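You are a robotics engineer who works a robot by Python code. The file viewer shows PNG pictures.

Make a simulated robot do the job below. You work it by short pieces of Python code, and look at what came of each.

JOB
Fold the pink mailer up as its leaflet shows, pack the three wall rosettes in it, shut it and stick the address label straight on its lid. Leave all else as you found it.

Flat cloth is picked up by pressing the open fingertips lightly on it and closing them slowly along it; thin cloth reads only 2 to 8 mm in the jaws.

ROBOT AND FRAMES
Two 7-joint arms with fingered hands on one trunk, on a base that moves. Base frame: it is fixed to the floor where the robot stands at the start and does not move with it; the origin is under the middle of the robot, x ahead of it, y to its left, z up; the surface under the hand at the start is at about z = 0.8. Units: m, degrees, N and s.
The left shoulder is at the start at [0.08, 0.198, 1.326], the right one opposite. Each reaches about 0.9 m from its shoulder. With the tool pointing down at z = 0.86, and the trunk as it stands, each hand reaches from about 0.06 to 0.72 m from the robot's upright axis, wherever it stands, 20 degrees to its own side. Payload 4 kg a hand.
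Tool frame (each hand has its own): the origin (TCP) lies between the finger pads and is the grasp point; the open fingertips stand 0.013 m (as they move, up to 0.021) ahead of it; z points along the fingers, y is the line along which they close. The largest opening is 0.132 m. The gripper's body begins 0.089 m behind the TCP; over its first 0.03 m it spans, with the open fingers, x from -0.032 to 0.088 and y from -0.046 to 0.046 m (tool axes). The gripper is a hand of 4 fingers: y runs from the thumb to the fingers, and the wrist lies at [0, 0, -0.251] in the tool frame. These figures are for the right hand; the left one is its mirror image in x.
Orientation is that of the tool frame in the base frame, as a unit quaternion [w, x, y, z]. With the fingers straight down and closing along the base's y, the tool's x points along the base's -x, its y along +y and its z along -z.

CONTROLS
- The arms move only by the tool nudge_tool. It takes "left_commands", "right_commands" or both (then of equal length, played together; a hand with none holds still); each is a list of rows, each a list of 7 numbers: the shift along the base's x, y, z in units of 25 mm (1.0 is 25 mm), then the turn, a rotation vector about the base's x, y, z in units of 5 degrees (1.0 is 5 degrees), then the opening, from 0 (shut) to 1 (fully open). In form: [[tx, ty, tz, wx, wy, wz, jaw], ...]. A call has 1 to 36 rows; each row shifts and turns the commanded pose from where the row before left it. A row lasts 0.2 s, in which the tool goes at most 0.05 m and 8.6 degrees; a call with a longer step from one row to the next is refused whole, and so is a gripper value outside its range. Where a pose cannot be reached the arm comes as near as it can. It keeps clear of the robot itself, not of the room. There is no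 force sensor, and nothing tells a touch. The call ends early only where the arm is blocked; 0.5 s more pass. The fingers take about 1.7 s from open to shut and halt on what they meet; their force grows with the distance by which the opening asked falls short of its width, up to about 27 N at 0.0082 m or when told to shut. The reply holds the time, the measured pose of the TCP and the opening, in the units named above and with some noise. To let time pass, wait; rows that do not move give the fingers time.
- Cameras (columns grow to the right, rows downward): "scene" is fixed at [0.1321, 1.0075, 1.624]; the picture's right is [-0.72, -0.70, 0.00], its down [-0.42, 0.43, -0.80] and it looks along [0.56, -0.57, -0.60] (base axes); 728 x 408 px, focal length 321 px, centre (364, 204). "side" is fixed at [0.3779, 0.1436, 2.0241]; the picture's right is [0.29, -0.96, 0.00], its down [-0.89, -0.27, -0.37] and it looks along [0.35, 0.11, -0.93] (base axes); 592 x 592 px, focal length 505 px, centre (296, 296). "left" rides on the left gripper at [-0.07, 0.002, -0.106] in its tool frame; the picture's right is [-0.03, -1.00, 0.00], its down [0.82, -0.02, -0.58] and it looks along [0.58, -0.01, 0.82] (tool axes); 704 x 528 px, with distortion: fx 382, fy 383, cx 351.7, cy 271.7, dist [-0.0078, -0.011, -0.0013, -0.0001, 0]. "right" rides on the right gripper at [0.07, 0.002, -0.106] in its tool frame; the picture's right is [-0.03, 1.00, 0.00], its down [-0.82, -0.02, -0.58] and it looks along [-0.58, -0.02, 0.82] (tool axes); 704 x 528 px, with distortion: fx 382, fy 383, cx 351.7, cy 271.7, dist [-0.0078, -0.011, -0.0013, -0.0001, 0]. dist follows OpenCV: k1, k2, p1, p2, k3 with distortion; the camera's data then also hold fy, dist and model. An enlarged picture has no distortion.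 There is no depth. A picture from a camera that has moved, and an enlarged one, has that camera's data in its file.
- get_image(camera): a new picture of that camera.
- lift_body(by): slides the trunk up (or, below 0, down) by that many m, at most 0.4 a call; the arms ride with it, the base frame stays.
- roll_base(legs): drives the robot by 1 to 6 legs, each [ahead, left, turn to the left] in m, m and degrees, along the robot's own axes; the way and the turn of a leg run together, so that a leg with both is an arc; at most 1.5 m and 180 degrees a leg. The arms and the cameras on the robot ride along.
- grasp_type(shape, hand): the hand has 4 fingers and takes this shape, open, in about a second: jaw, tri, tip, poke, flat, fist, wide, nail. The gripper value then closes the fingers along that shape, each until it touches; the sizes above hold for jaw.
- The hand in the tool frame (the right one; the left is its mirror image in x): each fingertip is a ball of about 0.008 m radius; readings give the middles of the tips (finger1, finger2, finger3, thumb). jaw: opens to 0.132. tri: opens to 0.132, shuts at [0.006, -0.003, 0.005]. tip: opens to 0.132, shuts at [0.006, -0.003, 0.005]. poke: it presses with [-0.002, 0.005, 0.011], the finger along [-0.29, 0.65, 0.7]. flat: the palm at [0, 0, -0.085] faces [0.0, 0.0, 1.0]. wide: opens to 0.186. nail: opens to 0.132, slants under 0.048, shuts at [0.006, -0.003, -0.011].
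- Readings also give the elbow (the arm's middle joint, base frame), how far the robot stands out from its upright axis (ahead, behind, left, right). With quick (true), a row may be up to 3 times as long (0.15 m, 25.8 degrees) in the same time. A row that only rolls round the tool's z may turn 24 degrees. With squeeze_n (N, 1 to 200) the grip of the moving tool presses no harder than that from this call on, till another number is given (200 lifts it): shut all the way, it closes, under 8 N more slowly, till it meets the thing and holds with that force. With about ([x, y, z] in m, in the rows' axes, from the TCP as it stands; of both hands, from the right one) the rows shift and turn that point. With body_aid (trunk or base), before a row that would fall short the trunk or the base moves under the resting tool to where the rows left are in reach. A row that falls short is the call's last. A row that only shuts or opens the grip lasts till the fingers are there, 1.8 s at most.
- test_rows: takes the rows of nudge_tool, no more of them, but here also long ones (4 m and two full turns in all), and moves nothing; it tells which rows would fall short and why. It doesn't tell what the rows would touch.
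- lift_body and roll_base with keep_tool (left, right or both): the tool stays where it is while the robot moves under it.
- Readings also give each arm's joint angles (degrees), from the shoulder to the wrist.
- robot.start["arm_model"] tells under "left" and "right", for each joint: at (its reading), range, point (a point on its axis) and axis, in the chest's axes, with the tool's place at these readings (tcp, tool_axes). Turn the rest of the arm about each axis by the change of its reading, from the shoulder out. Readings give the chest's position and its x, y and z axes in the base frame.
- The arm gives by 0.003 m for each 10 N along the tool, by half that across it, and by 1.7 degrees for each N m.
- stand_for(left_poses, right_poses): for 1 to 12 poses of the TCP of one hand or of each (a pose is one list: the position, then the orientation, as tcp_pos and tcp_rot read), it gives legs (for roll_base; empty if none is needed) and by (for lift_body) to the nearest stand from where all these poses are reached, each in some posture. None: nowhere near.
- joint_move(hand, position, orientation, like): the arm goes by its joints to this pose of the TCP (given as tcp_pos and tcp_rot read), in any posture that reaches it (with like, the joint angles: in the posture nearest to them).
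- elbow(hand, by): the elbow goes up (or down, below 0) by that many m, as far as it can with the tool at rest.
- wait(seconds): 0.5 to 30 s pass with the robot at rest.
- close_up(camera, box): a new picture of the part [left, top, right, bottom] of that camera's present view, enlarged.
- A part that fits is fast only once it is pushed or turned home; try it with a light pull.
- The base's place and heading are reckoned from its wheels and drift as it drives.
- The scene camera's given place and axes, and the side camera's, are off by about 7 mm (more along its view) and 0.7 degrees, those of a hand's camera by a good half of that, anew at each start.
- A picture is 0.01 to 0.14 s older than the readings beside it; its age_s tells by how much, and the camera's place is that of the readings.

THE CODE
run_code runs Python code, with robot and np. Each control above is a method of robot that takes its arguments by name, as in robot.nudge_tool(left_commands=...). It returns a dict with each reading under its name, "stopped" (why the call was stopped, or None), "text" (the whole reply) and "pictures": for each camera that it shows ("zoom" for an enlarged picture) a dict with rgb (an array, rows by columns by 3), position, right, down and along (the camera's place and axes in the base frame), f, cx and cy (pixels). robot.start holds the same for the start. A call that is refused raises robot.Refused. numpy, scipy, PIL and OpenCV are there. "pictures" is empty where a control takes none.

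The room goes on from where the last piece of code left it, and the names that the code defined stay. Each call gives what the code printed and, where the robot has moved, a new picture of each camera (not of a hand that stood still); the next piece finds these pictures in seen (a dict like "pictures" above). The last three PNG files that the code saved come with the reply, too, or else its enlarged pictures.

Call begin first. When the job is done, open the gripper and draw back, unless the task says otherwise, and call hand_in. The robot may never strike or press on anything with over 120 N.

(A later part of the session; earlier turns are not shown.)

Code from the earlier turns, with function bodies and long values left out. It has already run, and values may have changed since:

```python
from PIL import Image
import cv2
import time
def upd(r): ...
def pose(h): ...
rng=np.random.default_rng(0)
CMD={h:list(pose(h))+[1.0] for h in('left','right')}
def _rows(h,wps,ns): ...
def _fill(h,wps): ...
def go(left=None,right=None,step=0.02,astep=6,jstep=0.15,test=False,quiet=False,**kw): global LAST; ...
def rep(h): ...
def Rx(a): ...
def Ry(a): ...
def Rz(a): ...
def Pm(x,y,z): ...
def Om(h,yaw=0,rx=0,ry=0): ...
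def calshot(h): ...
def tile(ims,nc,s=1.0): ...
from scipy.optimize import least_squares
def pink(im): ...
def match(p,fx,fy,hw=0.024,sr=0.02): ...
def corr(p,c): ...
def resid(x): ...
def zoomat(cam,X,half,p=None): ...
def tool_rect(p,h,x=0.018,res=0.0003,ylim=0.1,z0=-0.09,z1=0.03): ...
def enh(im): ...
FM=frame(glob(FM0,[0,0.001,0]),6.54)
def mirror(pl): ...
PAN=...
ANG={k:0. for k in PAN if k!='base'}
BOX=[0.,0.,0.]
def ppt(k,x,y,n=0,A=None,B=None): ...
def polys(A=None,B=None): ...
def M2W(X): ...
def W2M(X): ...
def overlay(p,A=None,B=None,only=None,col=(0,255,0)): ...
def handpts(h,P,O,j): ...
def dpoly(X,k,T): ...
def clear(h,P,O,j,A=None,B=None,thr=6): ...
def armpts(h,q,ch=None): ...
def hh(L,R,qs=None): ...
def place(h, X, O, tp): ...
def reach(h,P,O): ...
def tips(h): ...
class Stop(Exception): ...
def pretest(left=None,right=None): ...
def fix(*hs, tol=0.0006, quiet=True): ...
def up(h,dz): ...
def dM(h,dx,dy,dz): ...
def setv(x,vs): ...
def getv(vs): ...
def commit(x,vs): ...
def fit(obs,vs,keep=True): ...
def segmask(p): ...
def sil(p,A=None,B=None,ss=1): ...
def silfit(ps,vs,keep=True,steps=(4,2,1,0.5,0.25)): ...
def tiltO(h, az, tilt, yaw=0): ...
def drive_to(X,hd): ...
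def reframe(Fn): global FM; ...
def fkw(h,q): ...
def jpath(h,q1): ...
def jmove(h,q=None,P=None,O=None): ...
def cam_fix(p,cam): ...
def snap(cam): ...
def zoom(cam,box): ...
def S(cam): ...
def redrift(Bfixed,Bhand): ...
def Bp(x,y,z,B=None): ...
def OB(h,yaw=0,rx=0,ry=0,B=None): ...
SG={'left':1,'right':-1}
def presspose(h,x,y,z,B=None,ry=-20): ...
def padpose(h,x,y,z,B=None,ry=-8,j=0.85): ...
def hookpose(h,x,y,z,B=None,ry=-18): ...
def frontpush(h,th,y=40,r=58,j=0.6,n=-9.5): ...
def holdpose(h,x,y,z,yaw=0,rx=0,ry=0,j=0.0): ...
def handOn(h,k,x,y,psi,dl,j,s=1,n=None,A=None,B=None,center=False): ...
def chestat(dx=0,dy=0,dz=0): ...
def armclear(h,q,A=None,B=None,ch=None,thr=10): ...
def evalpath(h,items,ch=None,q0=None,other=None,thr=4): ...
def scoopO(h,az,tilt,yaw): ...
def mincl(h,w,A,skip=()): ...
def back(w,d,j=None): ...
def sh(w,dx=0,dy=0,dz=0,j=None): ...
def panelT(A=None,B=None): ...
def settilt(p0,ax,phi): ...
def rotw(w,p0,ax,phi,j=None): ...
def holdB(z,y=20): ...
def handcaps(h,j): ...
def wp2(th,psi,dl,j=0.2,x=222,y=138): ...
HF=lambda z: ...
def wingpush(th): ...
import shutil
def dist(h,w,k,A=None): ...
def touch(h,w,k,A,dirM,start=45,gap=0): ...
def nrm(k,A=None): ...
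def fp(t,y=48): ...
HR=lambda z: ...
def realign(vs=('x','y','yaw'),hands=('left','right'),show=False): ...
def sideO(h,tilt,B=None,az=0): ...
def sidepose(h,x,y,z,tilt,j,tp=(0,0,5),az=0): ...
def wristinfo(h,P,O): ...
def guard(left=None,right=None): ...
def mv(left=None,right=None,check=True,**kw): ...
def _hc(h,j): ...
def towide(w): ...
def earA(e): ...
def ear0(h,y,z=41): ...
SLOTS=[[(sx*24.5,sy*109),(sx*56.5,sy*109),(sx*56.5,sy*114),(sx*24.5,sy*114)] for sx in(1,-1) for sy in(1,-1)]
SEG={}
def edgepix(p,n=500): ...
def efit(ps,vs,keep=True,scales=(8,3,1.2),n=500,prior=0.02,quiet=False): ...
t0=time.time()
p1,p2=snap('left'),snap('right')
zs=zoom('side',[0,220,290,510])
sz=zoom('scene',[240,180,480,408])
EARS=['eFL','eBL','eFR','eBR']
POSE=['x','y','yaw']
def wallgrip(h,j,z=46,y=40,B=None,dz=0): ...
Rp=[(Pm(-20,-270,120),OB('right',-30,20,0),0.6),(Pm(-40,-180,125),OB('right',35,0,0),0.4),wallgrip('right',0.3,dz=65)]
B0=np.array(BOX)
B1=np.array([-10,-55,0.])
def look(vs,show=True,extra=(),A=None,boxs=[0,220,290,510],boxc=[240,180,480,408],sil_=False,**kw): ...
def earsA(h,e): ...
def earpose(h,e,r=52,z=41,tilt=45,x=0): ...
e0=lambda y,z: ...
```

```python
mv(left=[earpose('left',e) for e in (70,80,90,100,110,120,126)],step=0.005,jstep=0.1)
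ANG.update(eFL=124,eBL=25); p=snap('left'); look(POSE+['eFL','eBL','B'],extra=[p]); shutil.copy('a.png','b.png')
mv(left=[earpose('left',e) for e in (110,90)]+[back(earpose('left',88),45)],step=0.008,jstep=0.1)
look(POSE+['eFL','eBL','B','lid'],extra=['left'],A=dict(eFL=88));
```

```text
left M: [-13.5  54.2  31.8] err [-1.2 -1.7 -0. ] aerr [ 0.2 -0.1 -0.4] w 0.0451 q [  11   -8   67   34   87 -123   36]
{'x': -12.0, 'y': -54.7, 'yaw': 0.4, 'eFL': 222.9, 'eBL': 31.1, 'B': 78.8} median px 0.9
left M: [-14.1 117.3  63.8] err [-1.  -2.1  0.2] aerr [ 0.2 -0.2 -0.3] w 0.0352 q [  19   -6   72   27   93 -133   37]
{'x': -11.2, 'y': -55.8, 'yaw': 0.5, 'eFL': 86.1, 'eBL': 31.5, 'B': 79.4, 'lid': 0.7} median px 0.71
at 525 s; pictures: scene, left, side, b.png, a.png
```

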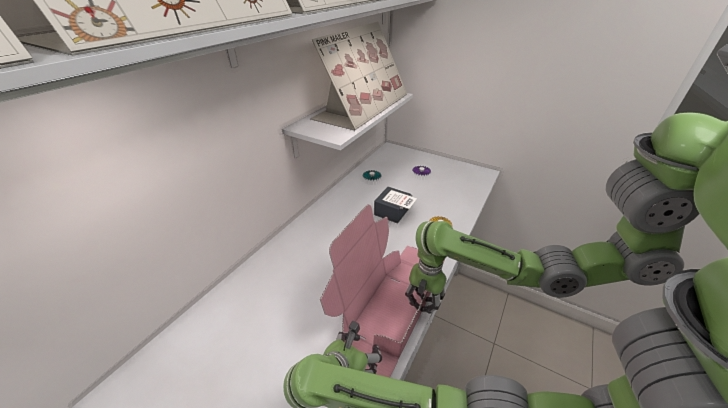

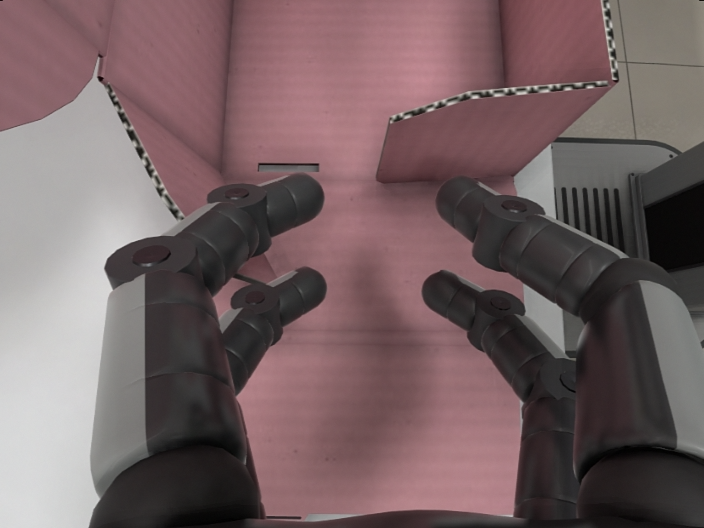

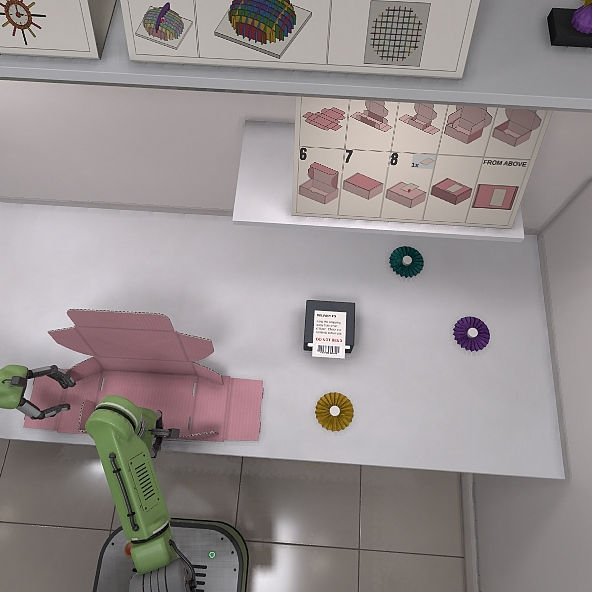

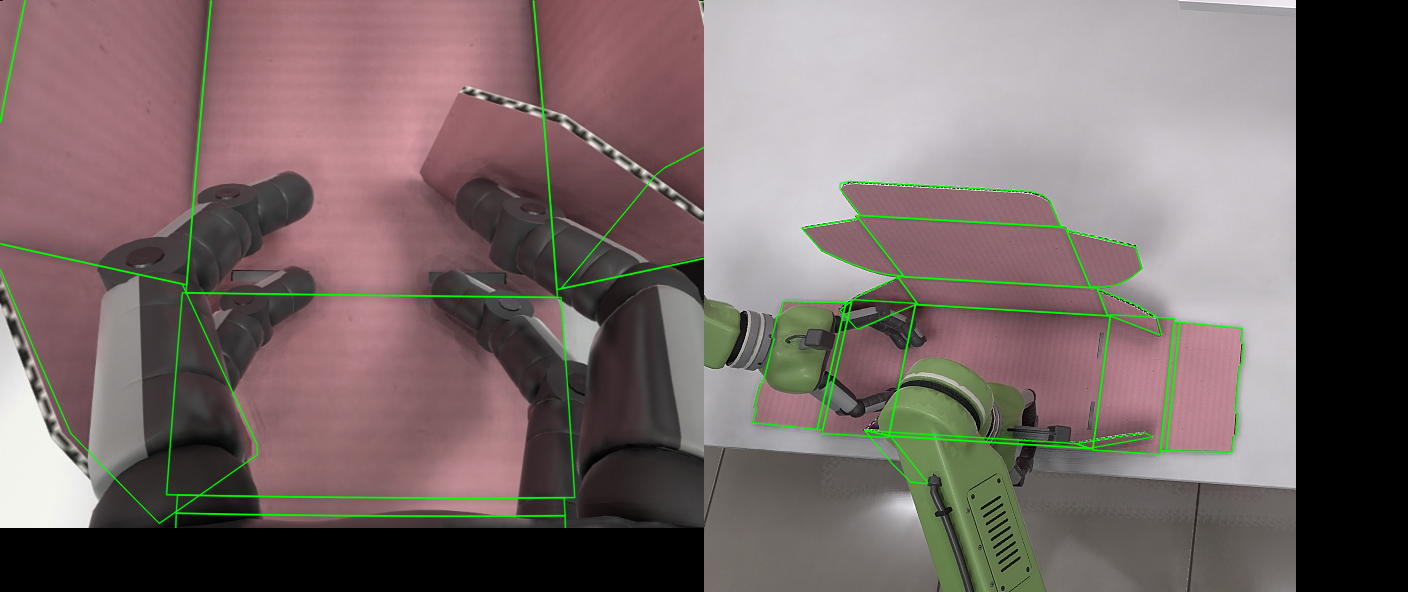

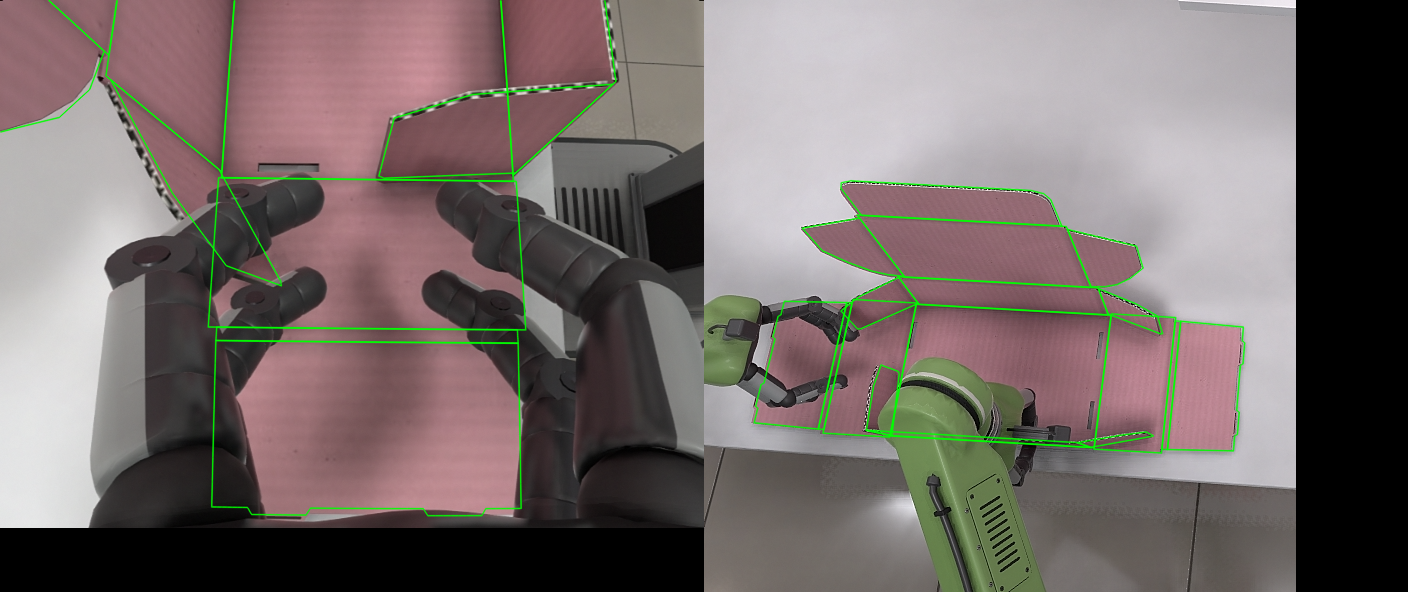

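```python
def earlow(h,e,r=52,x=0,j=None,zb=13.5):
    tilt=np.interp(e,[45,65,95],[0,12,45]); z=zb+36*np.sin(np.radians(tilt))+np.interp(e,[65,95],[0,2])
    c,s_=np.cos(np.radians(e)),np.sin(np.radians(e)); n=9.5; sp=77.8-r*s_+n*c; y=114.7+r*c+n*s_; jj=min(1,(sp-x-8)/66)
    return sidepose(h,x,y,z,tilt,jj,tp=(-18*SG[h],0,5))
evalpath('left',[(e,earlow('left',e,x=6),{'eBL':e,'B':90}) for e in(18,30,45,60,75,90,110,126)],thr=8,other=(*pose('right'),0))
s0=earlow('left',14,x=6)
Lp=[back(tuple(CMD['left']),40),sh(s0,-10,45,55),sh(s0,0,32,8)]
print([clear('left',*w,thr=10) for w in Lp+[s0]])
mv(left=Lp,step=0.015); fix('left')
look(POSE+['eFL','eBL','B','lid'],extra=['left']);
```

```text
18 [-2, -9, 69, 41, 44, -126, 47] ok {'eBL': ('prox-+', -10.7), 'oL': ('tip-+', 2.7), 'sL': ('tip++', 2.7), 'iL': ('tip++', 2.7), 'table': ('tip++', 5.3)}  (113.1, 'cam', 'palm')
30 [-3, -9, 69, 41, 44, -126, 47] ok {'eBL': ('prox-+', -3.4), 'oL': ('tip-+', 2.7), 'sL': ('tip++', 2.7), 'iL': ('tip+-', 2.8), 'table': ('tip++', 5.3)}  (110.7, 'cam', 'palm')
45 [-3, -9, 69, 40, 44, -126, 48] ok {'eBL': ('tip-+', 0.6), 'oL': ('tip++', 2.7), 'sL': ('tip+-', 2.8), 'iL': ('tip+-', 5.0), 'table': ('tip++', 5.3)}  (104.9, 'cam', 'palm')
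60 [1, -9, 70, 40, 53, -125, 45] ok {'eBL': ('tip-+', 0.4), 'oL': ('tip++', 2.7), 'sL': ('tip++', 6.9), 'table': ('tip++', 5.3)}  (112.4, 'cam', 'palm')
75 [7, -9, 70, 37, 67, -124, 41] ok {'eBL': ('tip-+', 0.2), 'oL': ('tip+-', 3.4), 'table': ('tip+-', 6.0)}  (126.3, 'cam', 'blk')
90 [13, -6, 67, 31, 82, -124, 35] ok {'eFL': ('tip--', -4.4), 'eBL': ('tip-+', 0.0), 'oL': ('tip+-', 4.4), 'table': ('tip+-', 7.0)}  (136.7, 'tip--', 'mid--')
110 [12, -5, 65, 30, 87, -122, 33] ok {'eFL': ('mid--', -9.5), 'eBL': ('tip-+', -0.3), 'oL': ('tip+-', 4.7), 'table': ('tip+-', 7.3)}  (119.1, 'tip--', 'mid--')
126 [11, -6, 65, 31, 86, -121, 34] ok {'base': ('tip+-', 4.7), 'eFL': ('mid--', -9.3), 'eBL': ('tip-+', -0.5), 'oL': ('tip+-', 4.7), 'table': ('tip+-', 7.3)}  (104.6, 'tip--', 'mid--')
[{}, {}, {}, {'eBL': ('prox-+', -9.6), 'oL': ('tip-+', 2.7), 'sL': ('tip+-', 2.8), 'iL': ('tip+-', 2.7), 'table': ('tip++', 5.3)}]
left M: [ -7.6 161.8  24.9] err [-0.6  0.1 -1.6] aerr [ 0.2  0.1 -0.1] w 0.1207 q [   2  -10   71   41   46 -128   44]
{'x': -12.0, 'y': -53.1, 'yaw': 0.6, 'eFL': 88.8, 'eBL': 32.8, 'B': 79.8, 'lid': 0.3} median px 0.72
at 529 s; pictures: scene, left, side, a.png
```

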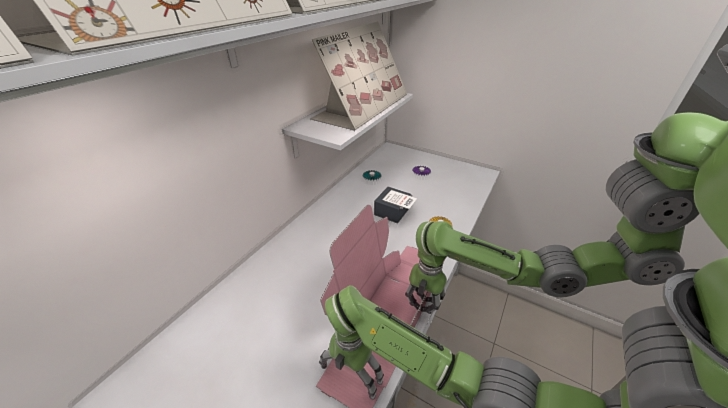

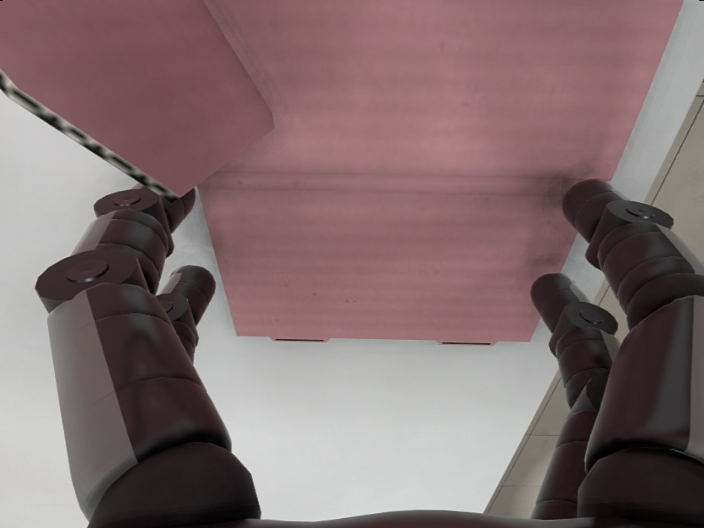

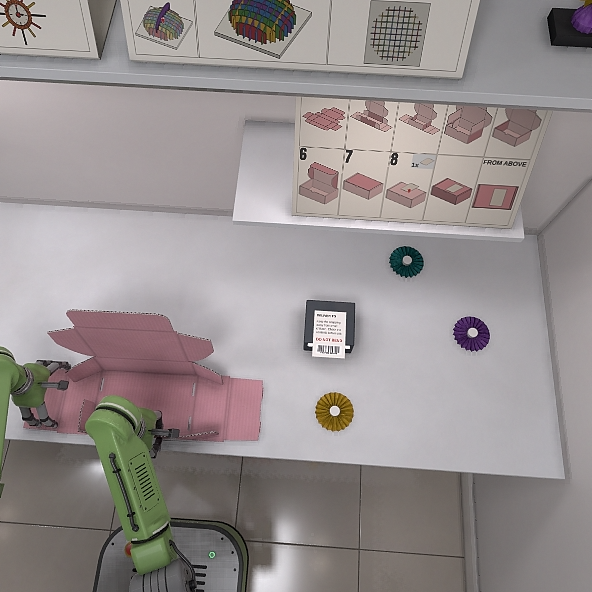

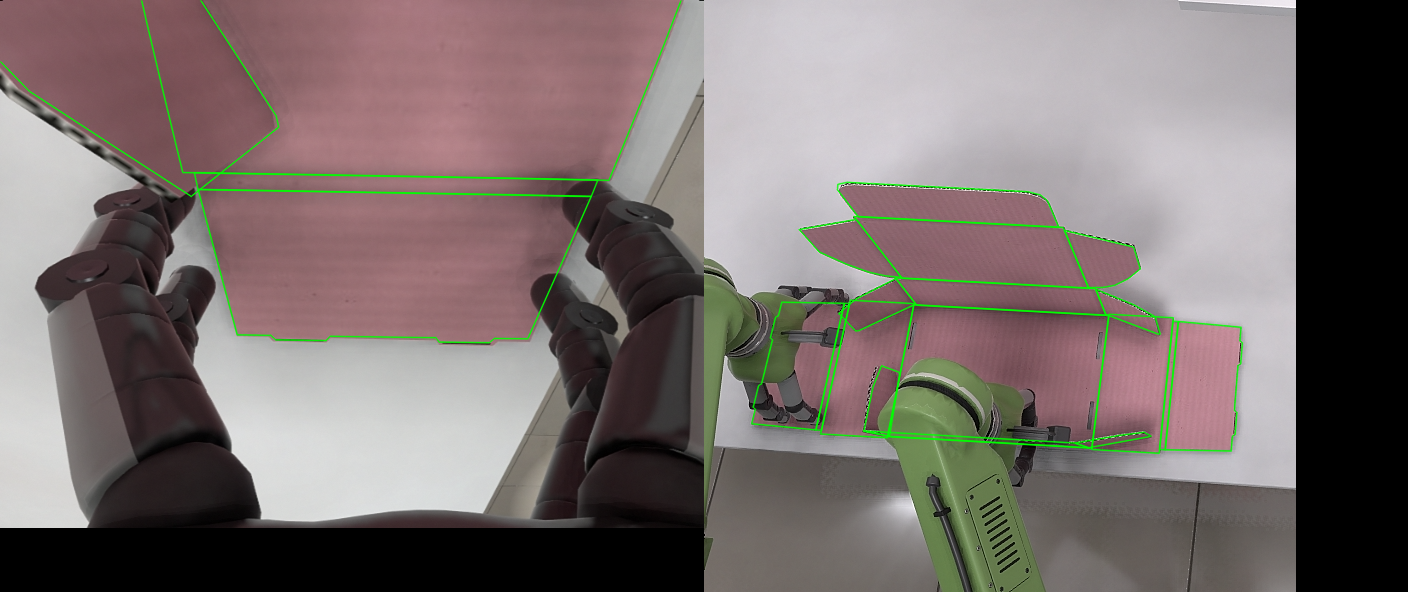

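```python
def earlow(h,e,which='B',r=52,zb=13.5):
    tilt=np.interp(e,[45,65,95],[0,12,45]); z=zb+36*np.sin(np.radians(tilt))+np.interp(e,[65,95],[0,2])
    c,s_=np.cos(np.radians(e)),np.sin(np.radians(e)); n=9.5; sp=77.8-r*s_+n*c; y=114.7+r*c+n*s_; x=max(0,sp-43); jj=(sp-x-8)/66
    return sidepose(h,x*(1 if which=='B' else -1),y,z,tilt,jj,tp=(-18*SG[h],0,5))
evalpath('left',[(e,earlow('left',e),{'eBL':max(e,33),'B':88 if e>30 else 80}) for e in(20,33,45,60,75)],thr=8)
s0=earlow('left',20)
mv(left=[sh(s0,0,32,3),sh(s0,0,0,0)],step=0.008,jstep=0.1)
mv(left=[earlow('left',e) for e in(30,40,50,60,70)],step=0.005,jstep=0.1)
look(POSE+['eBL','B','lid'],extra=['left'],A=dict(eBL=68,B=89));
```

```text
20 [-2, -3, 66, 37, 44, -124, 46] ok {'eBL': ('prox-+', 2.8), 'oL': ('tip-+', 2.7), 'sL': ('tip++', 2.7), 'iL': ('tip++', 2.7), 'table': ('tip++', 5.3)}  
33 [-2, -7, 68, 39, 44, -125, 47] ok {'eBL': ('tip-+', 0.3), 'oL': ('tip-+', 2.7), 'sL': ('tip++', 2.7), 'iL': ('tip++', 3.0), 'table': ('tip++', 5.3)}  
45 [-3, -10, 70, 41, 44, -126, 48] ok {'eBL': ('prox-+', 0.1), 'oL': ('tip++', 2.7), 'sL': ('tip++', 2.8), 'iL': ('tip++', 5.0), 'table': ('tip++', 5.3)}  
60 [1, -12, 72, 41, 53, -125, 45] ok {'eBL': ('tip-+', 0.1), 'oL': ('tip++', 2.7), 'sL': ('tip++', 6.9), 'table': ('tip++', 5.3)}  
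75 [7, -11, 71, 38, 67, -125, 41] ok {'eBL': ('tip-+', -0.0), 'oL': ('tip+-', 3.4), 'table': ('tip+-', 6.0)}  
left M: [ 12.9 130.9  19. ] err [ 1.  -1.1  0.5] aerr [ 0.2 -0.  -0.1] w 0.0697 q [  -2   -4   67   38   44 -125   46]
left M: [-14.3 106.8  25.7] err [-0.5 -0.2  1.7] aerr [ 0.2 -0.1  0. ] w 0.0492 q [   4  -13   74   39   61 -125   43]
{'x': -12.1, 'y': -53.5, 'yaw': 0.3, 'eBL': 69.3, 'B': 85.3, 'lid': -1.6} median px 0.87
at 534 s; pictures: scene, left, side, a.png
```

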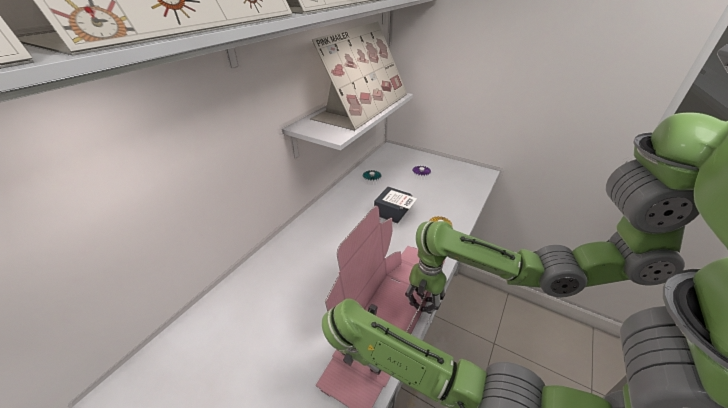

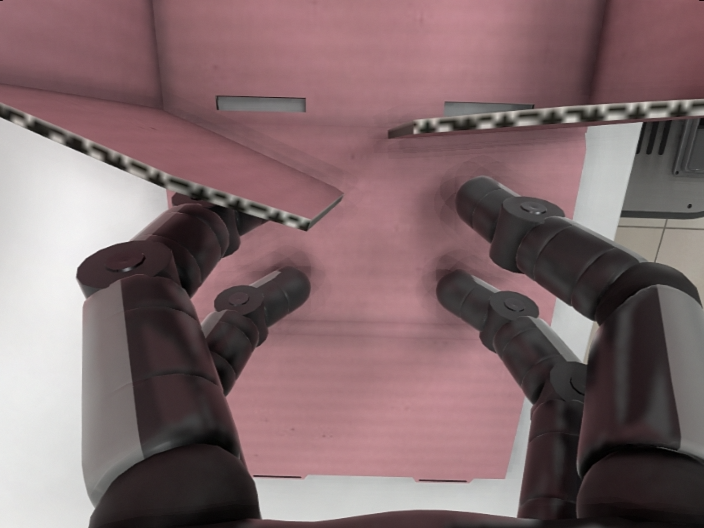

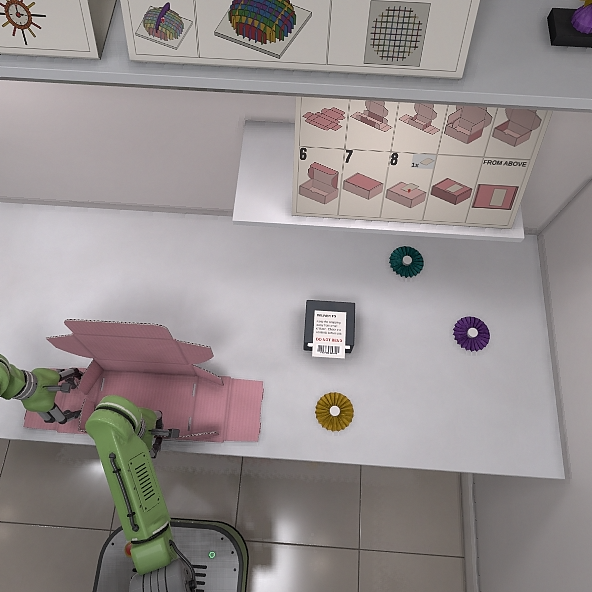

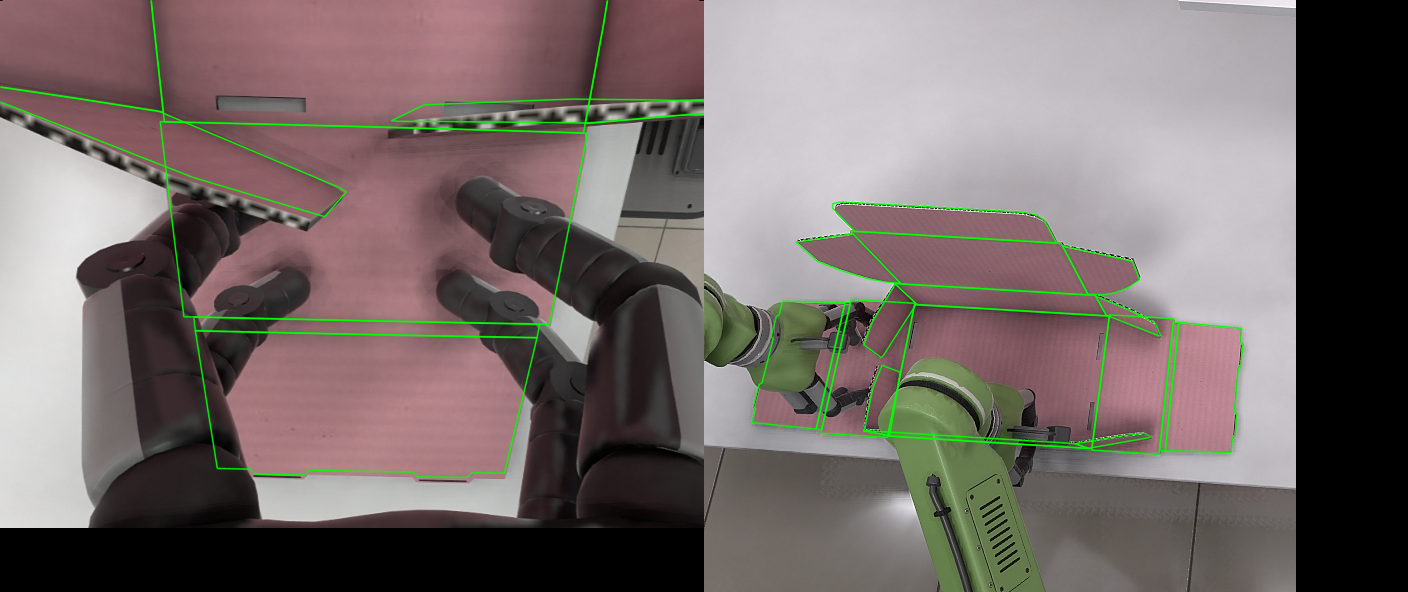

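```python
mv(left=[earlow('left',e) for e in(80,90,100,110,120,126)],step=0.005,jstep=0.1)
Image.fromarray(snap('left')['rgb']).save('b.png')
mv(left=[earpose('left',e) for e in (110,90)]+[back(earpose('left',88),50)],step=0.008,jstep=0.1)
look(POSE+['eFL','eBL','B','lid'],extra=['left'],A=dict(eBL=85,B=82),prior=0.1);
```

```text
left M: [-12.9  53.6  31.5] err [-0.1 -0.9 -0.3] aerr [-0.  -0.3 -0.3] w 0.047 q [  11   -9   69   30   86 -121   33]
left M: [-12.8 123.4  66.4] err [ 0.4 -0.7 -0.8] aerr [-0.1 -0.2 -0.2] w 0.036 q [  19   -5   73   23   92 -132   35]
{'x': -11.6, 'y': -53.1, 'yaw': 0.6, 'eFL': 94.3, 'eBL': 85.5, 'B': 78.6, 'lid': 2.4} median px 0.67
at 541 s; pictures: scene, left, side, b.png, a.png
```

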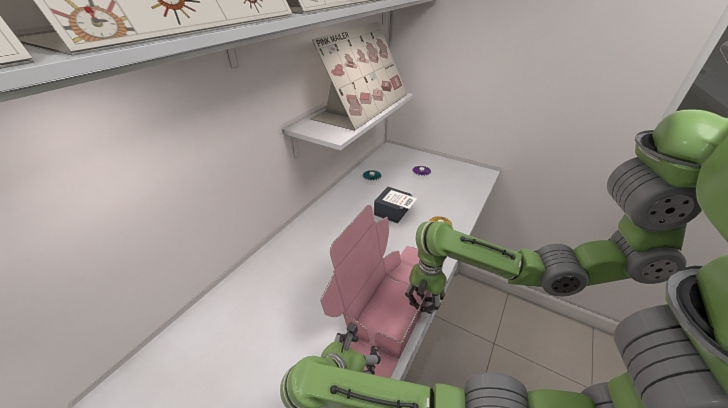

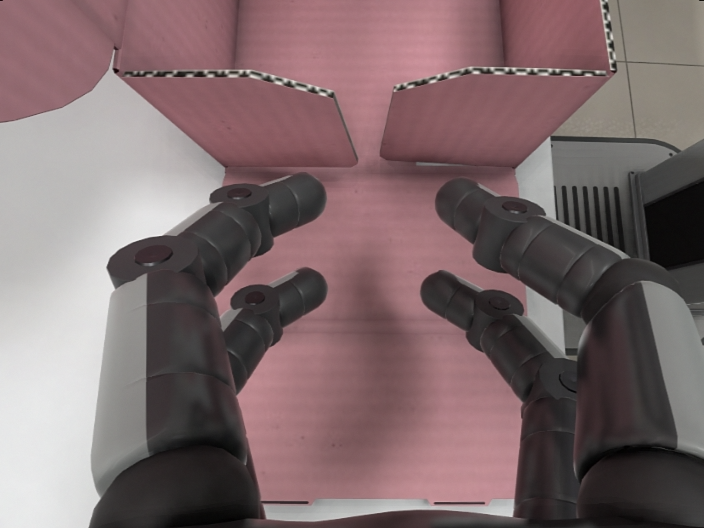

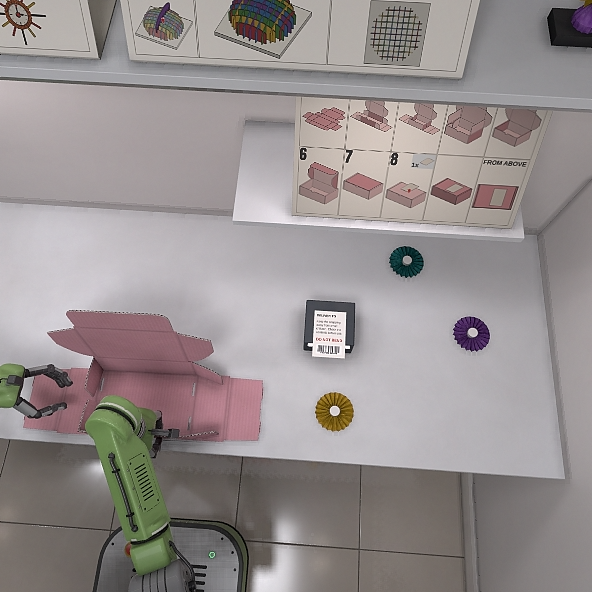

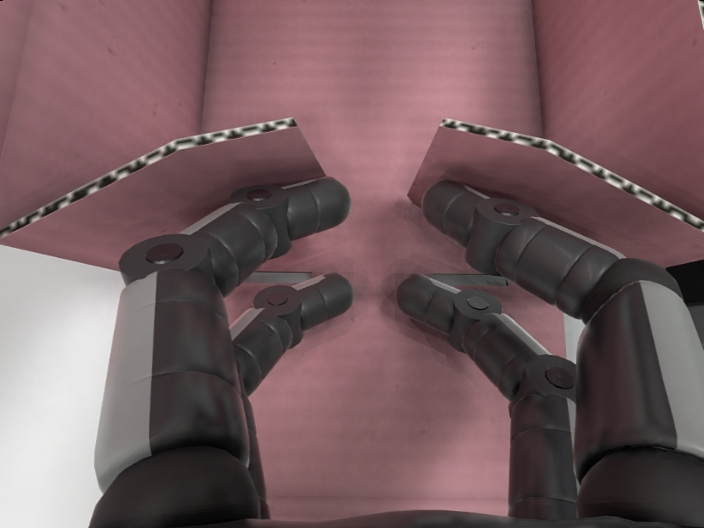

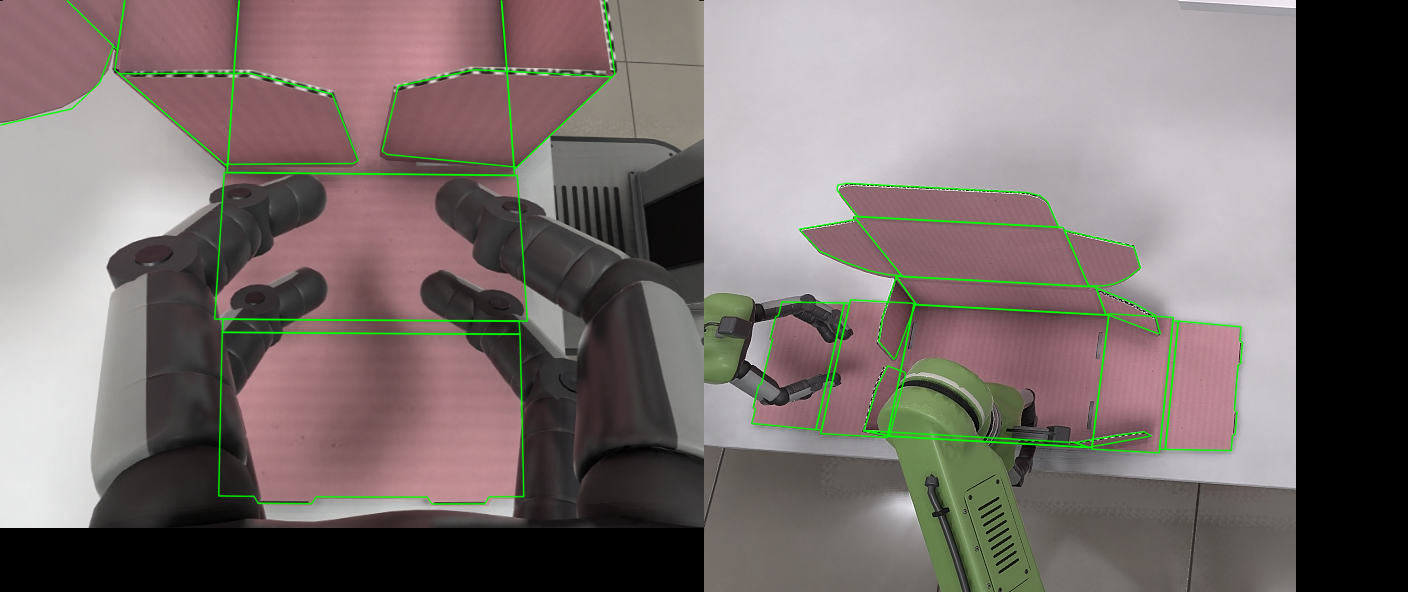

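```python
mv(right=[(None,None,0.3)],jstep=0.1); upd(robot.wait(seconds=0.5))
ANG['eBL']=88
s0=earlow('right',6)
Rp=[wallgrip('right',0.3,dz=70),(Pm(-40,-200,125),OB('right',35,0,0),0.4),(Pm(-20,-280,110),OB('right',-40,0,0),0.5),sh(s0,-10,-50,60),sh(s0,0,-35,8)]
Lp=[back(tuple(CMD['left']),50),(Pm(-10,170,125),OB('left',40,-20,0),0.3),(Pm(-30,90,125),OB('left',-20,0,0),0.3),(Pm(-60,30,125),OB('left',-70,0,0),0.3),wallgrip('left',0.3,dz=65)]
print([clear('right',*w,thr=12) for w in Rp],[clear('left',*w,thr=12) for w in Lp],[hh(a,b)[0] for a,b in zip(Lp,Rp)])
mv(left=Lp,right=Rp,step=0.02); fix('left','right')
look(POSE+['F','B','eFR','eBR'],extra=['right'],prior=0.1)
mv(left=[wallgrip('left',0.3)],step=0.01)
mv(left=[(None,None,0.0)],jstep=0.05); upd(robot.wait(seconds=0.5))
evalpath('right',[(e,earlow('right',e),{'eBR':max(e,18),'B':88 if e>30 else 79}) for e in(6,18,33,45,60,75)],thr=3)
```

```text
right M: [-87.7 -94.1  51.4] err [0.6 0.9 0.4] aerr [0.  0.  0.5] w 0.039 q [ -23  -22   73   58   54 -141 -103]
[{}, {}, {}, {}, {'oR': ('tip+-', 11.8), 'sR': ('tip+-', 10.7), 'iR': ('tip+-', 10.7)}] [{}, {}, {}, {}, {}] [202.5, 270.0, 245.3, 195.0, 154.8]
left M: [-93.6 -14.  116.4] err [-3.2 -0.   0.4] aerr [ 0.2 -0.1 -0.5] w 0.04 q [ -25  -23   86   54   67 -157  -88]
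right M: [  26.3 -274.4   28.1] err [-2.9 -1.4  1.6] aerr [-0.3  0.5  0.4] w 0.0685 q [   3   -1   74   23   40 -119   36]
{'x': -11.0, 'y': -52.3, 'yaw': 1.1, 'F': 87.0, 'B': 79.5, 'eFR': 7.4, 'eBR': 18.9} median px 0.67
left M: [-88.2 -13.5  51.1] err [1.8 0.2 0.1] aerr [-0.6  0.1  0.1] w 0.04 q [ -24  -20   70   60   56 -142 -100]
left M: [-88.3 -13.8  50.5] err [ 1.7 -0.1 -0.5] aerr [-0.5  0.3 -0. ] w 0.0073 q [ -24  -20   70   60   56 -142 -100]
6 [-1, 1, 73, 21, 38, -115, 39] ok {'eBR': ('prox++', 0.8), 'oR': ('tip+-', 2.7), 'sR': ('tip--', 2.8), 'iR': ('tip--', 2.7)}  
18 [-1, -3, 75, 22, 38, -115, 39] ok {'eBR': ('prox++', -7.3), 'oR': ('tip++', 2.7), 'sR': ('tip-+', 2.7), 'iR': ('tip-+', 2.7)}  
33 [-2, -8, 79, 24, 39, -116, 40] ok {'eBR': ('tip++', 0.3), 'oR': ('tip++', 2.7), 'sR': ('tip-+', 2.7), 'iR': ('tip--', 3.0)}  
45 [-3, -11, 81, 25, 39, -117, 41] ok {'eBR': ('prox++', 0.1), 'oR': ('tip++', 2.7), 'sR': ('tip-+', 2.8)}  
60 [1, -12, 83, 24, 48, -116, 38] ok {'eBR': ('tip++', 0.1), 'oR': ('tip-+', 2.7)}  
75 [7, -11, 82, 21, 62, -117, 32] ok {'eBR': ('tip++', -0.0)}
at 559 s; pictures: scene, right, left, side, a.png
```

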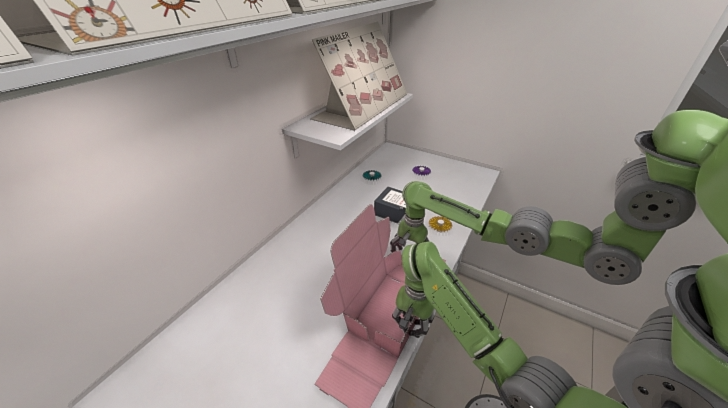

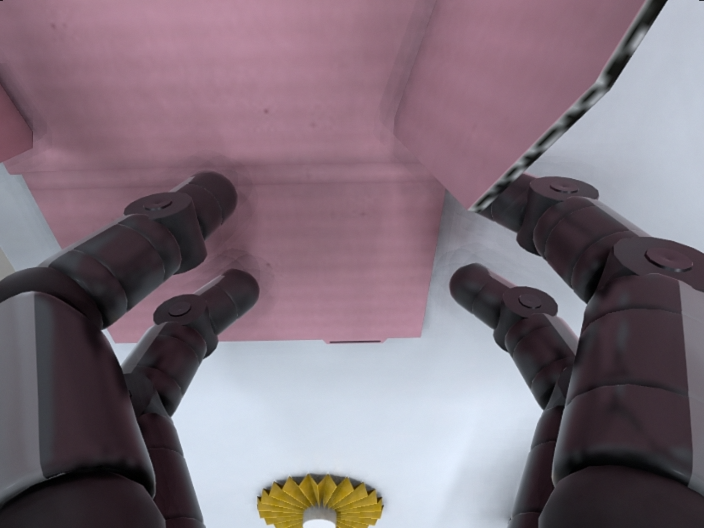

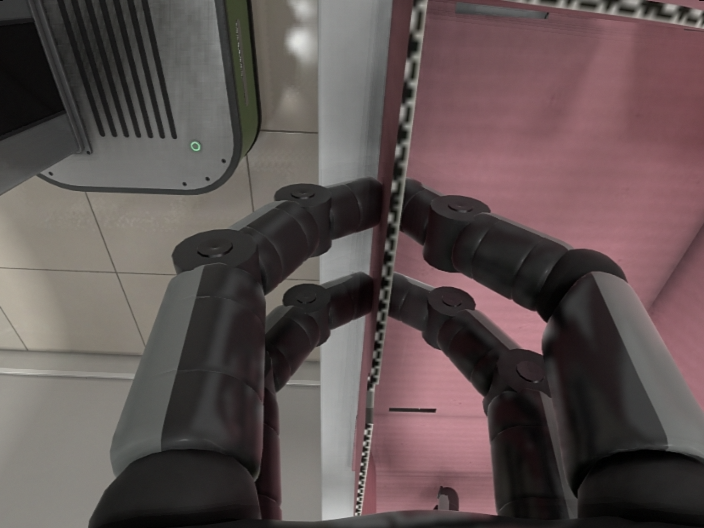

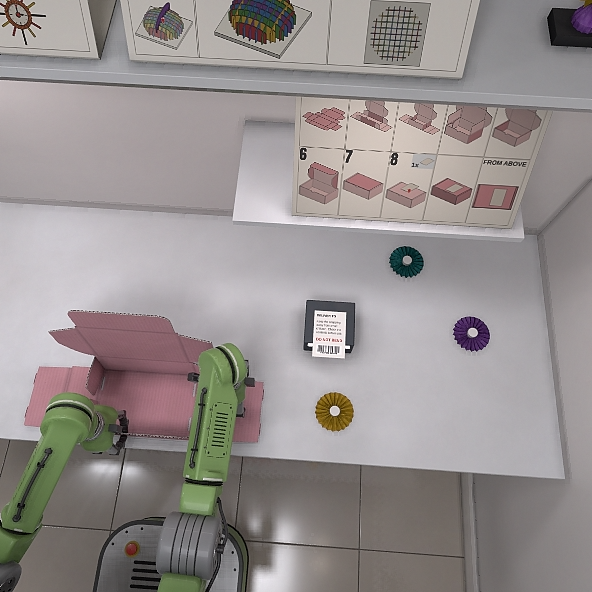

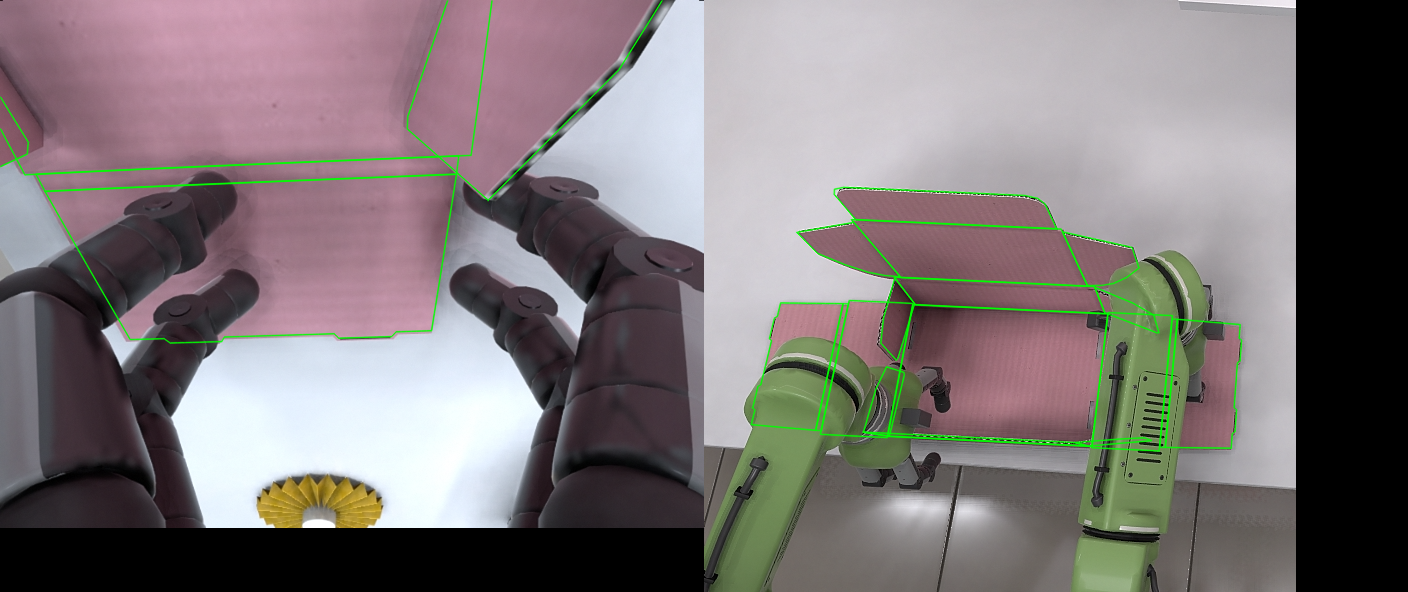

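```python
look(POSE+['B','eFR','eBR'],extra=['right'],prior=0.1,show=False)
s0=earlow('right',4)
mv(right=[sh(s0,0,-32,3),s0],step=0.008,jstep=0.1)
mv(right=[earlow('right',e) for e in(15,25,35,45,55,65,75,85,95,105,115)],step=0.005,jstep=0.1)
Image.fromarray(snap('right')['rgb']).save('b.png')
mv(right=[earlow('right',95),back(earlow('right',85),70)],step=0.01,jstep=0.1)
look(POSE+['B','eFR','eBR'],extra=['right'],prior=0.1,A=dict(eBR=75));
```

```text
{'x': -10.7, 'y': -54.2, 'yaw': -0.2, 'B': 79.1, 'eFR': 8.7, 'eBR': 19.2} median px 0.81
right M: [  31.5 -238.9   16.5] err [ 2.   0.6 -2. ] aerr [ 0.   0.2 -0.3] w 0.0686 q [  -1    0   73   20   38 -115   40]
right M: [  -8.4 -171.2   30.7] err [ 2.6  0.6 -1.1] aerr [-0.2 -0.1 -0.5] w 0.0371 q [  13   -9   77   18   83 -118   28]
right M: [  -9.1 -239.5   85.8] err [ 2.1  0.3 -1.3] aerr [-0.  -0.1 -0.6] w 0.0373 q [  17   -8   88   15   80 -130   36]
{'x': -11.0, 'y': -53.5, 'yaw': 0.1, 'B': 80.0, 'eFR': 16.4, 'eBR': 73.5} median px 0.63
at 568 s; pictures: scene, right, side, b.png, a.png
```

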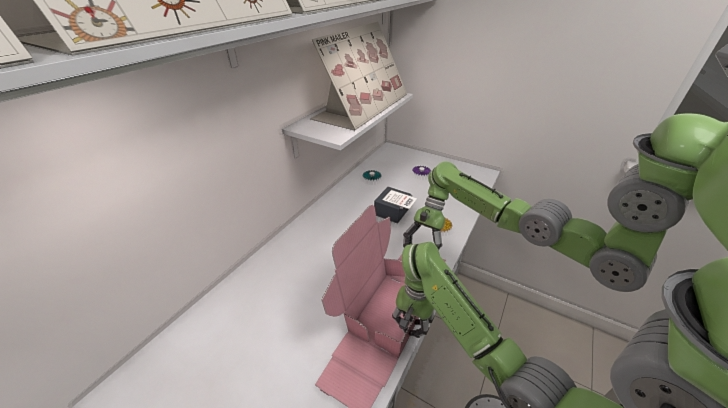

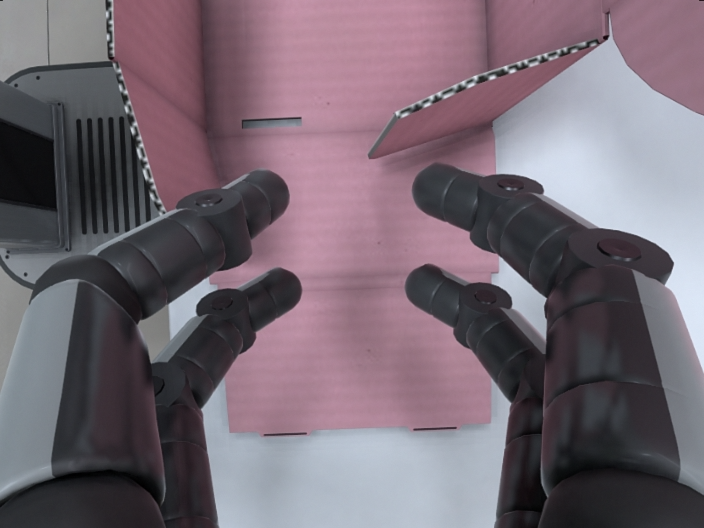

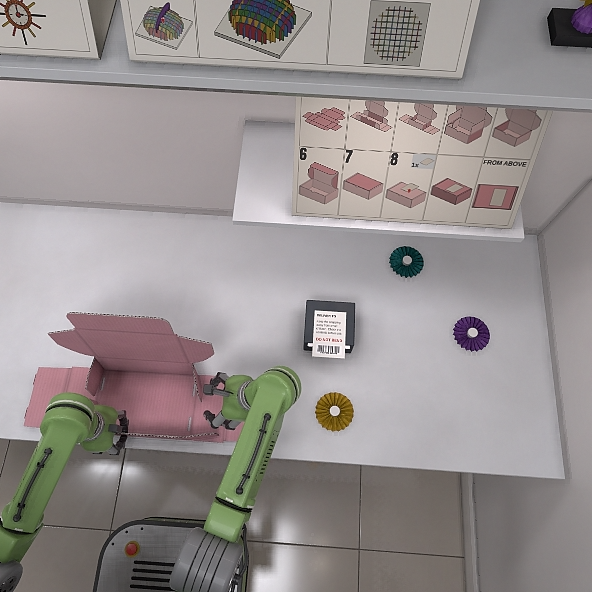

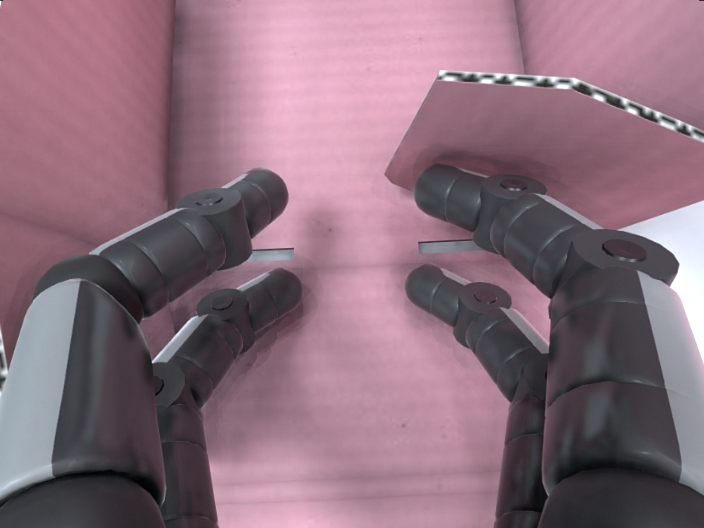

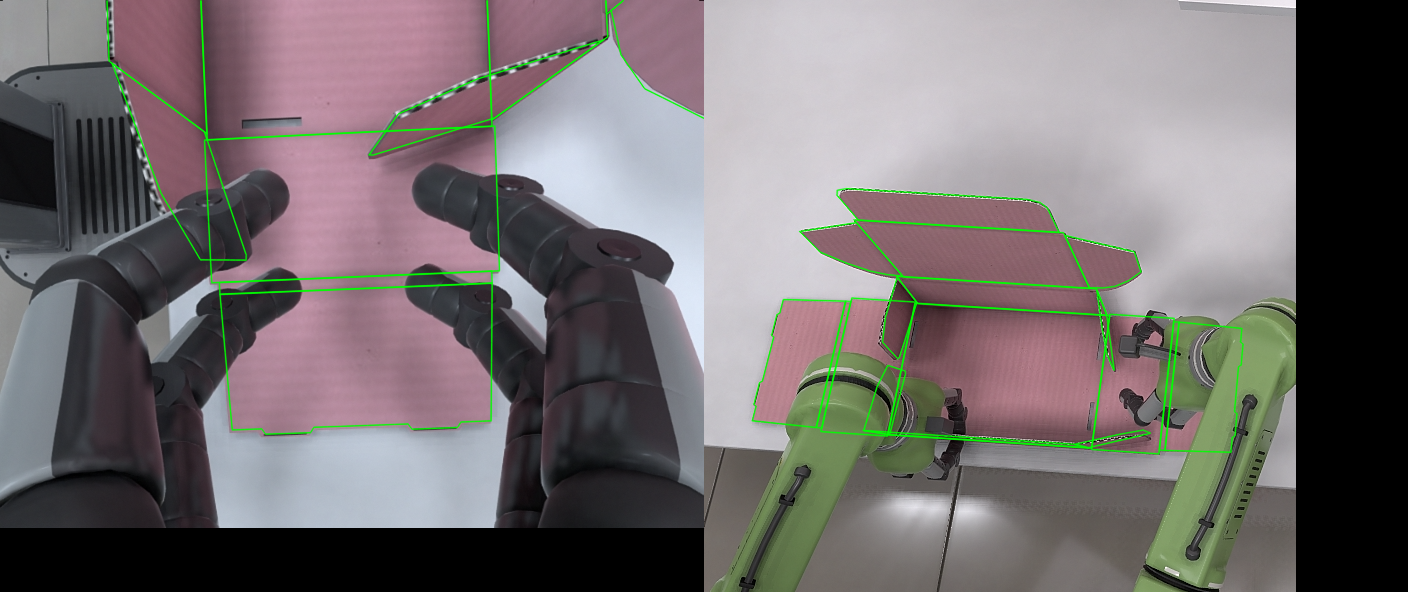

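```python
s0=earlow('right',3,'F')
Rp=[back(tuple(CMD['right']),20),sh(s0,0,-45,60),sh(s0,0,-35,5)]
print([clear('right',*w,thr=10) for w in Rp+[s0]],[hh((*pose('left'),0),earlow('right',e,'F')) for e in(3,45,126)])
mv(right=Rp,step=0.015); fix('right')
mv(right=[s0],step=0.008)
mv(right=[earlow('right',e,'F') for e in(15,25,35,45,55,65,75,85,95,105,115,125)],step=0.005,jstep=0.1)
Image.fromarray(snap('right')['rgb']).save('b.png')
mv(right=[earlow('right',105),earlow('right',90),back(earlow('right',85),50)],step=0.01,jstep=0.1)
look(POSE+['B','eFR','eBR'],extra=['right'],prior=0.1,A=dict(eBR=86,eFR=86));
```

```text
[{}, {}, {'oR': ('tip++', 8.9), 'sR': ('tip++', 7.7), 'iR': ('tip++', 7.7)}, {'eFR': ('prox+-', 9.9), 'oR': ('tip++', 2.7), 'sR': ('tip-+', 2.8), 'iR': ('tip-+', 2.7), 'table': ('tip++', 5.3)}] [(96.4, 'blk', 'cam'), (102.8, 'palm', 'cam'), (101.9, 'mid+-', 'tip+-')]
right M: [ -50.3 -273.8   21.8] err [ 1.8 -0.1 -1.7] aerr [ 0.2  0.1 -0.4] w 0.0689 q [   4  -25   84   43   46 -129   43]
right M: [ -52.7 -238.9   18.7] err [-0.5 -0.1  0.2] aerr [ 0.2 -0.   0. ] w 0.069 q [  -1  -26   85   42   45 -126   46]
right M: [ -11.7 -162.1   31.3] err [-0.9  0.3 -0.5] aerr [ 0.  -0.6  0.5] w 0.0452 q [  12  -10   75   23   85 -120   31]
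right M: [ -11.5 -227.6   69.3] err [-0.8  0.3 -1.2] aerr [ 0.1 -0.3 -0.1] w 0.036 q [  16  -10   85   22   81 -131   38]
{'x': -6.6, 'y': -49.4, 'yaw': 2.9, 'B': 75.3, 'eFR': 208.1, 'eBR': 68.1} median px 0.76
at 582 s; pictures: scene, right, side, b.png, a.png
```

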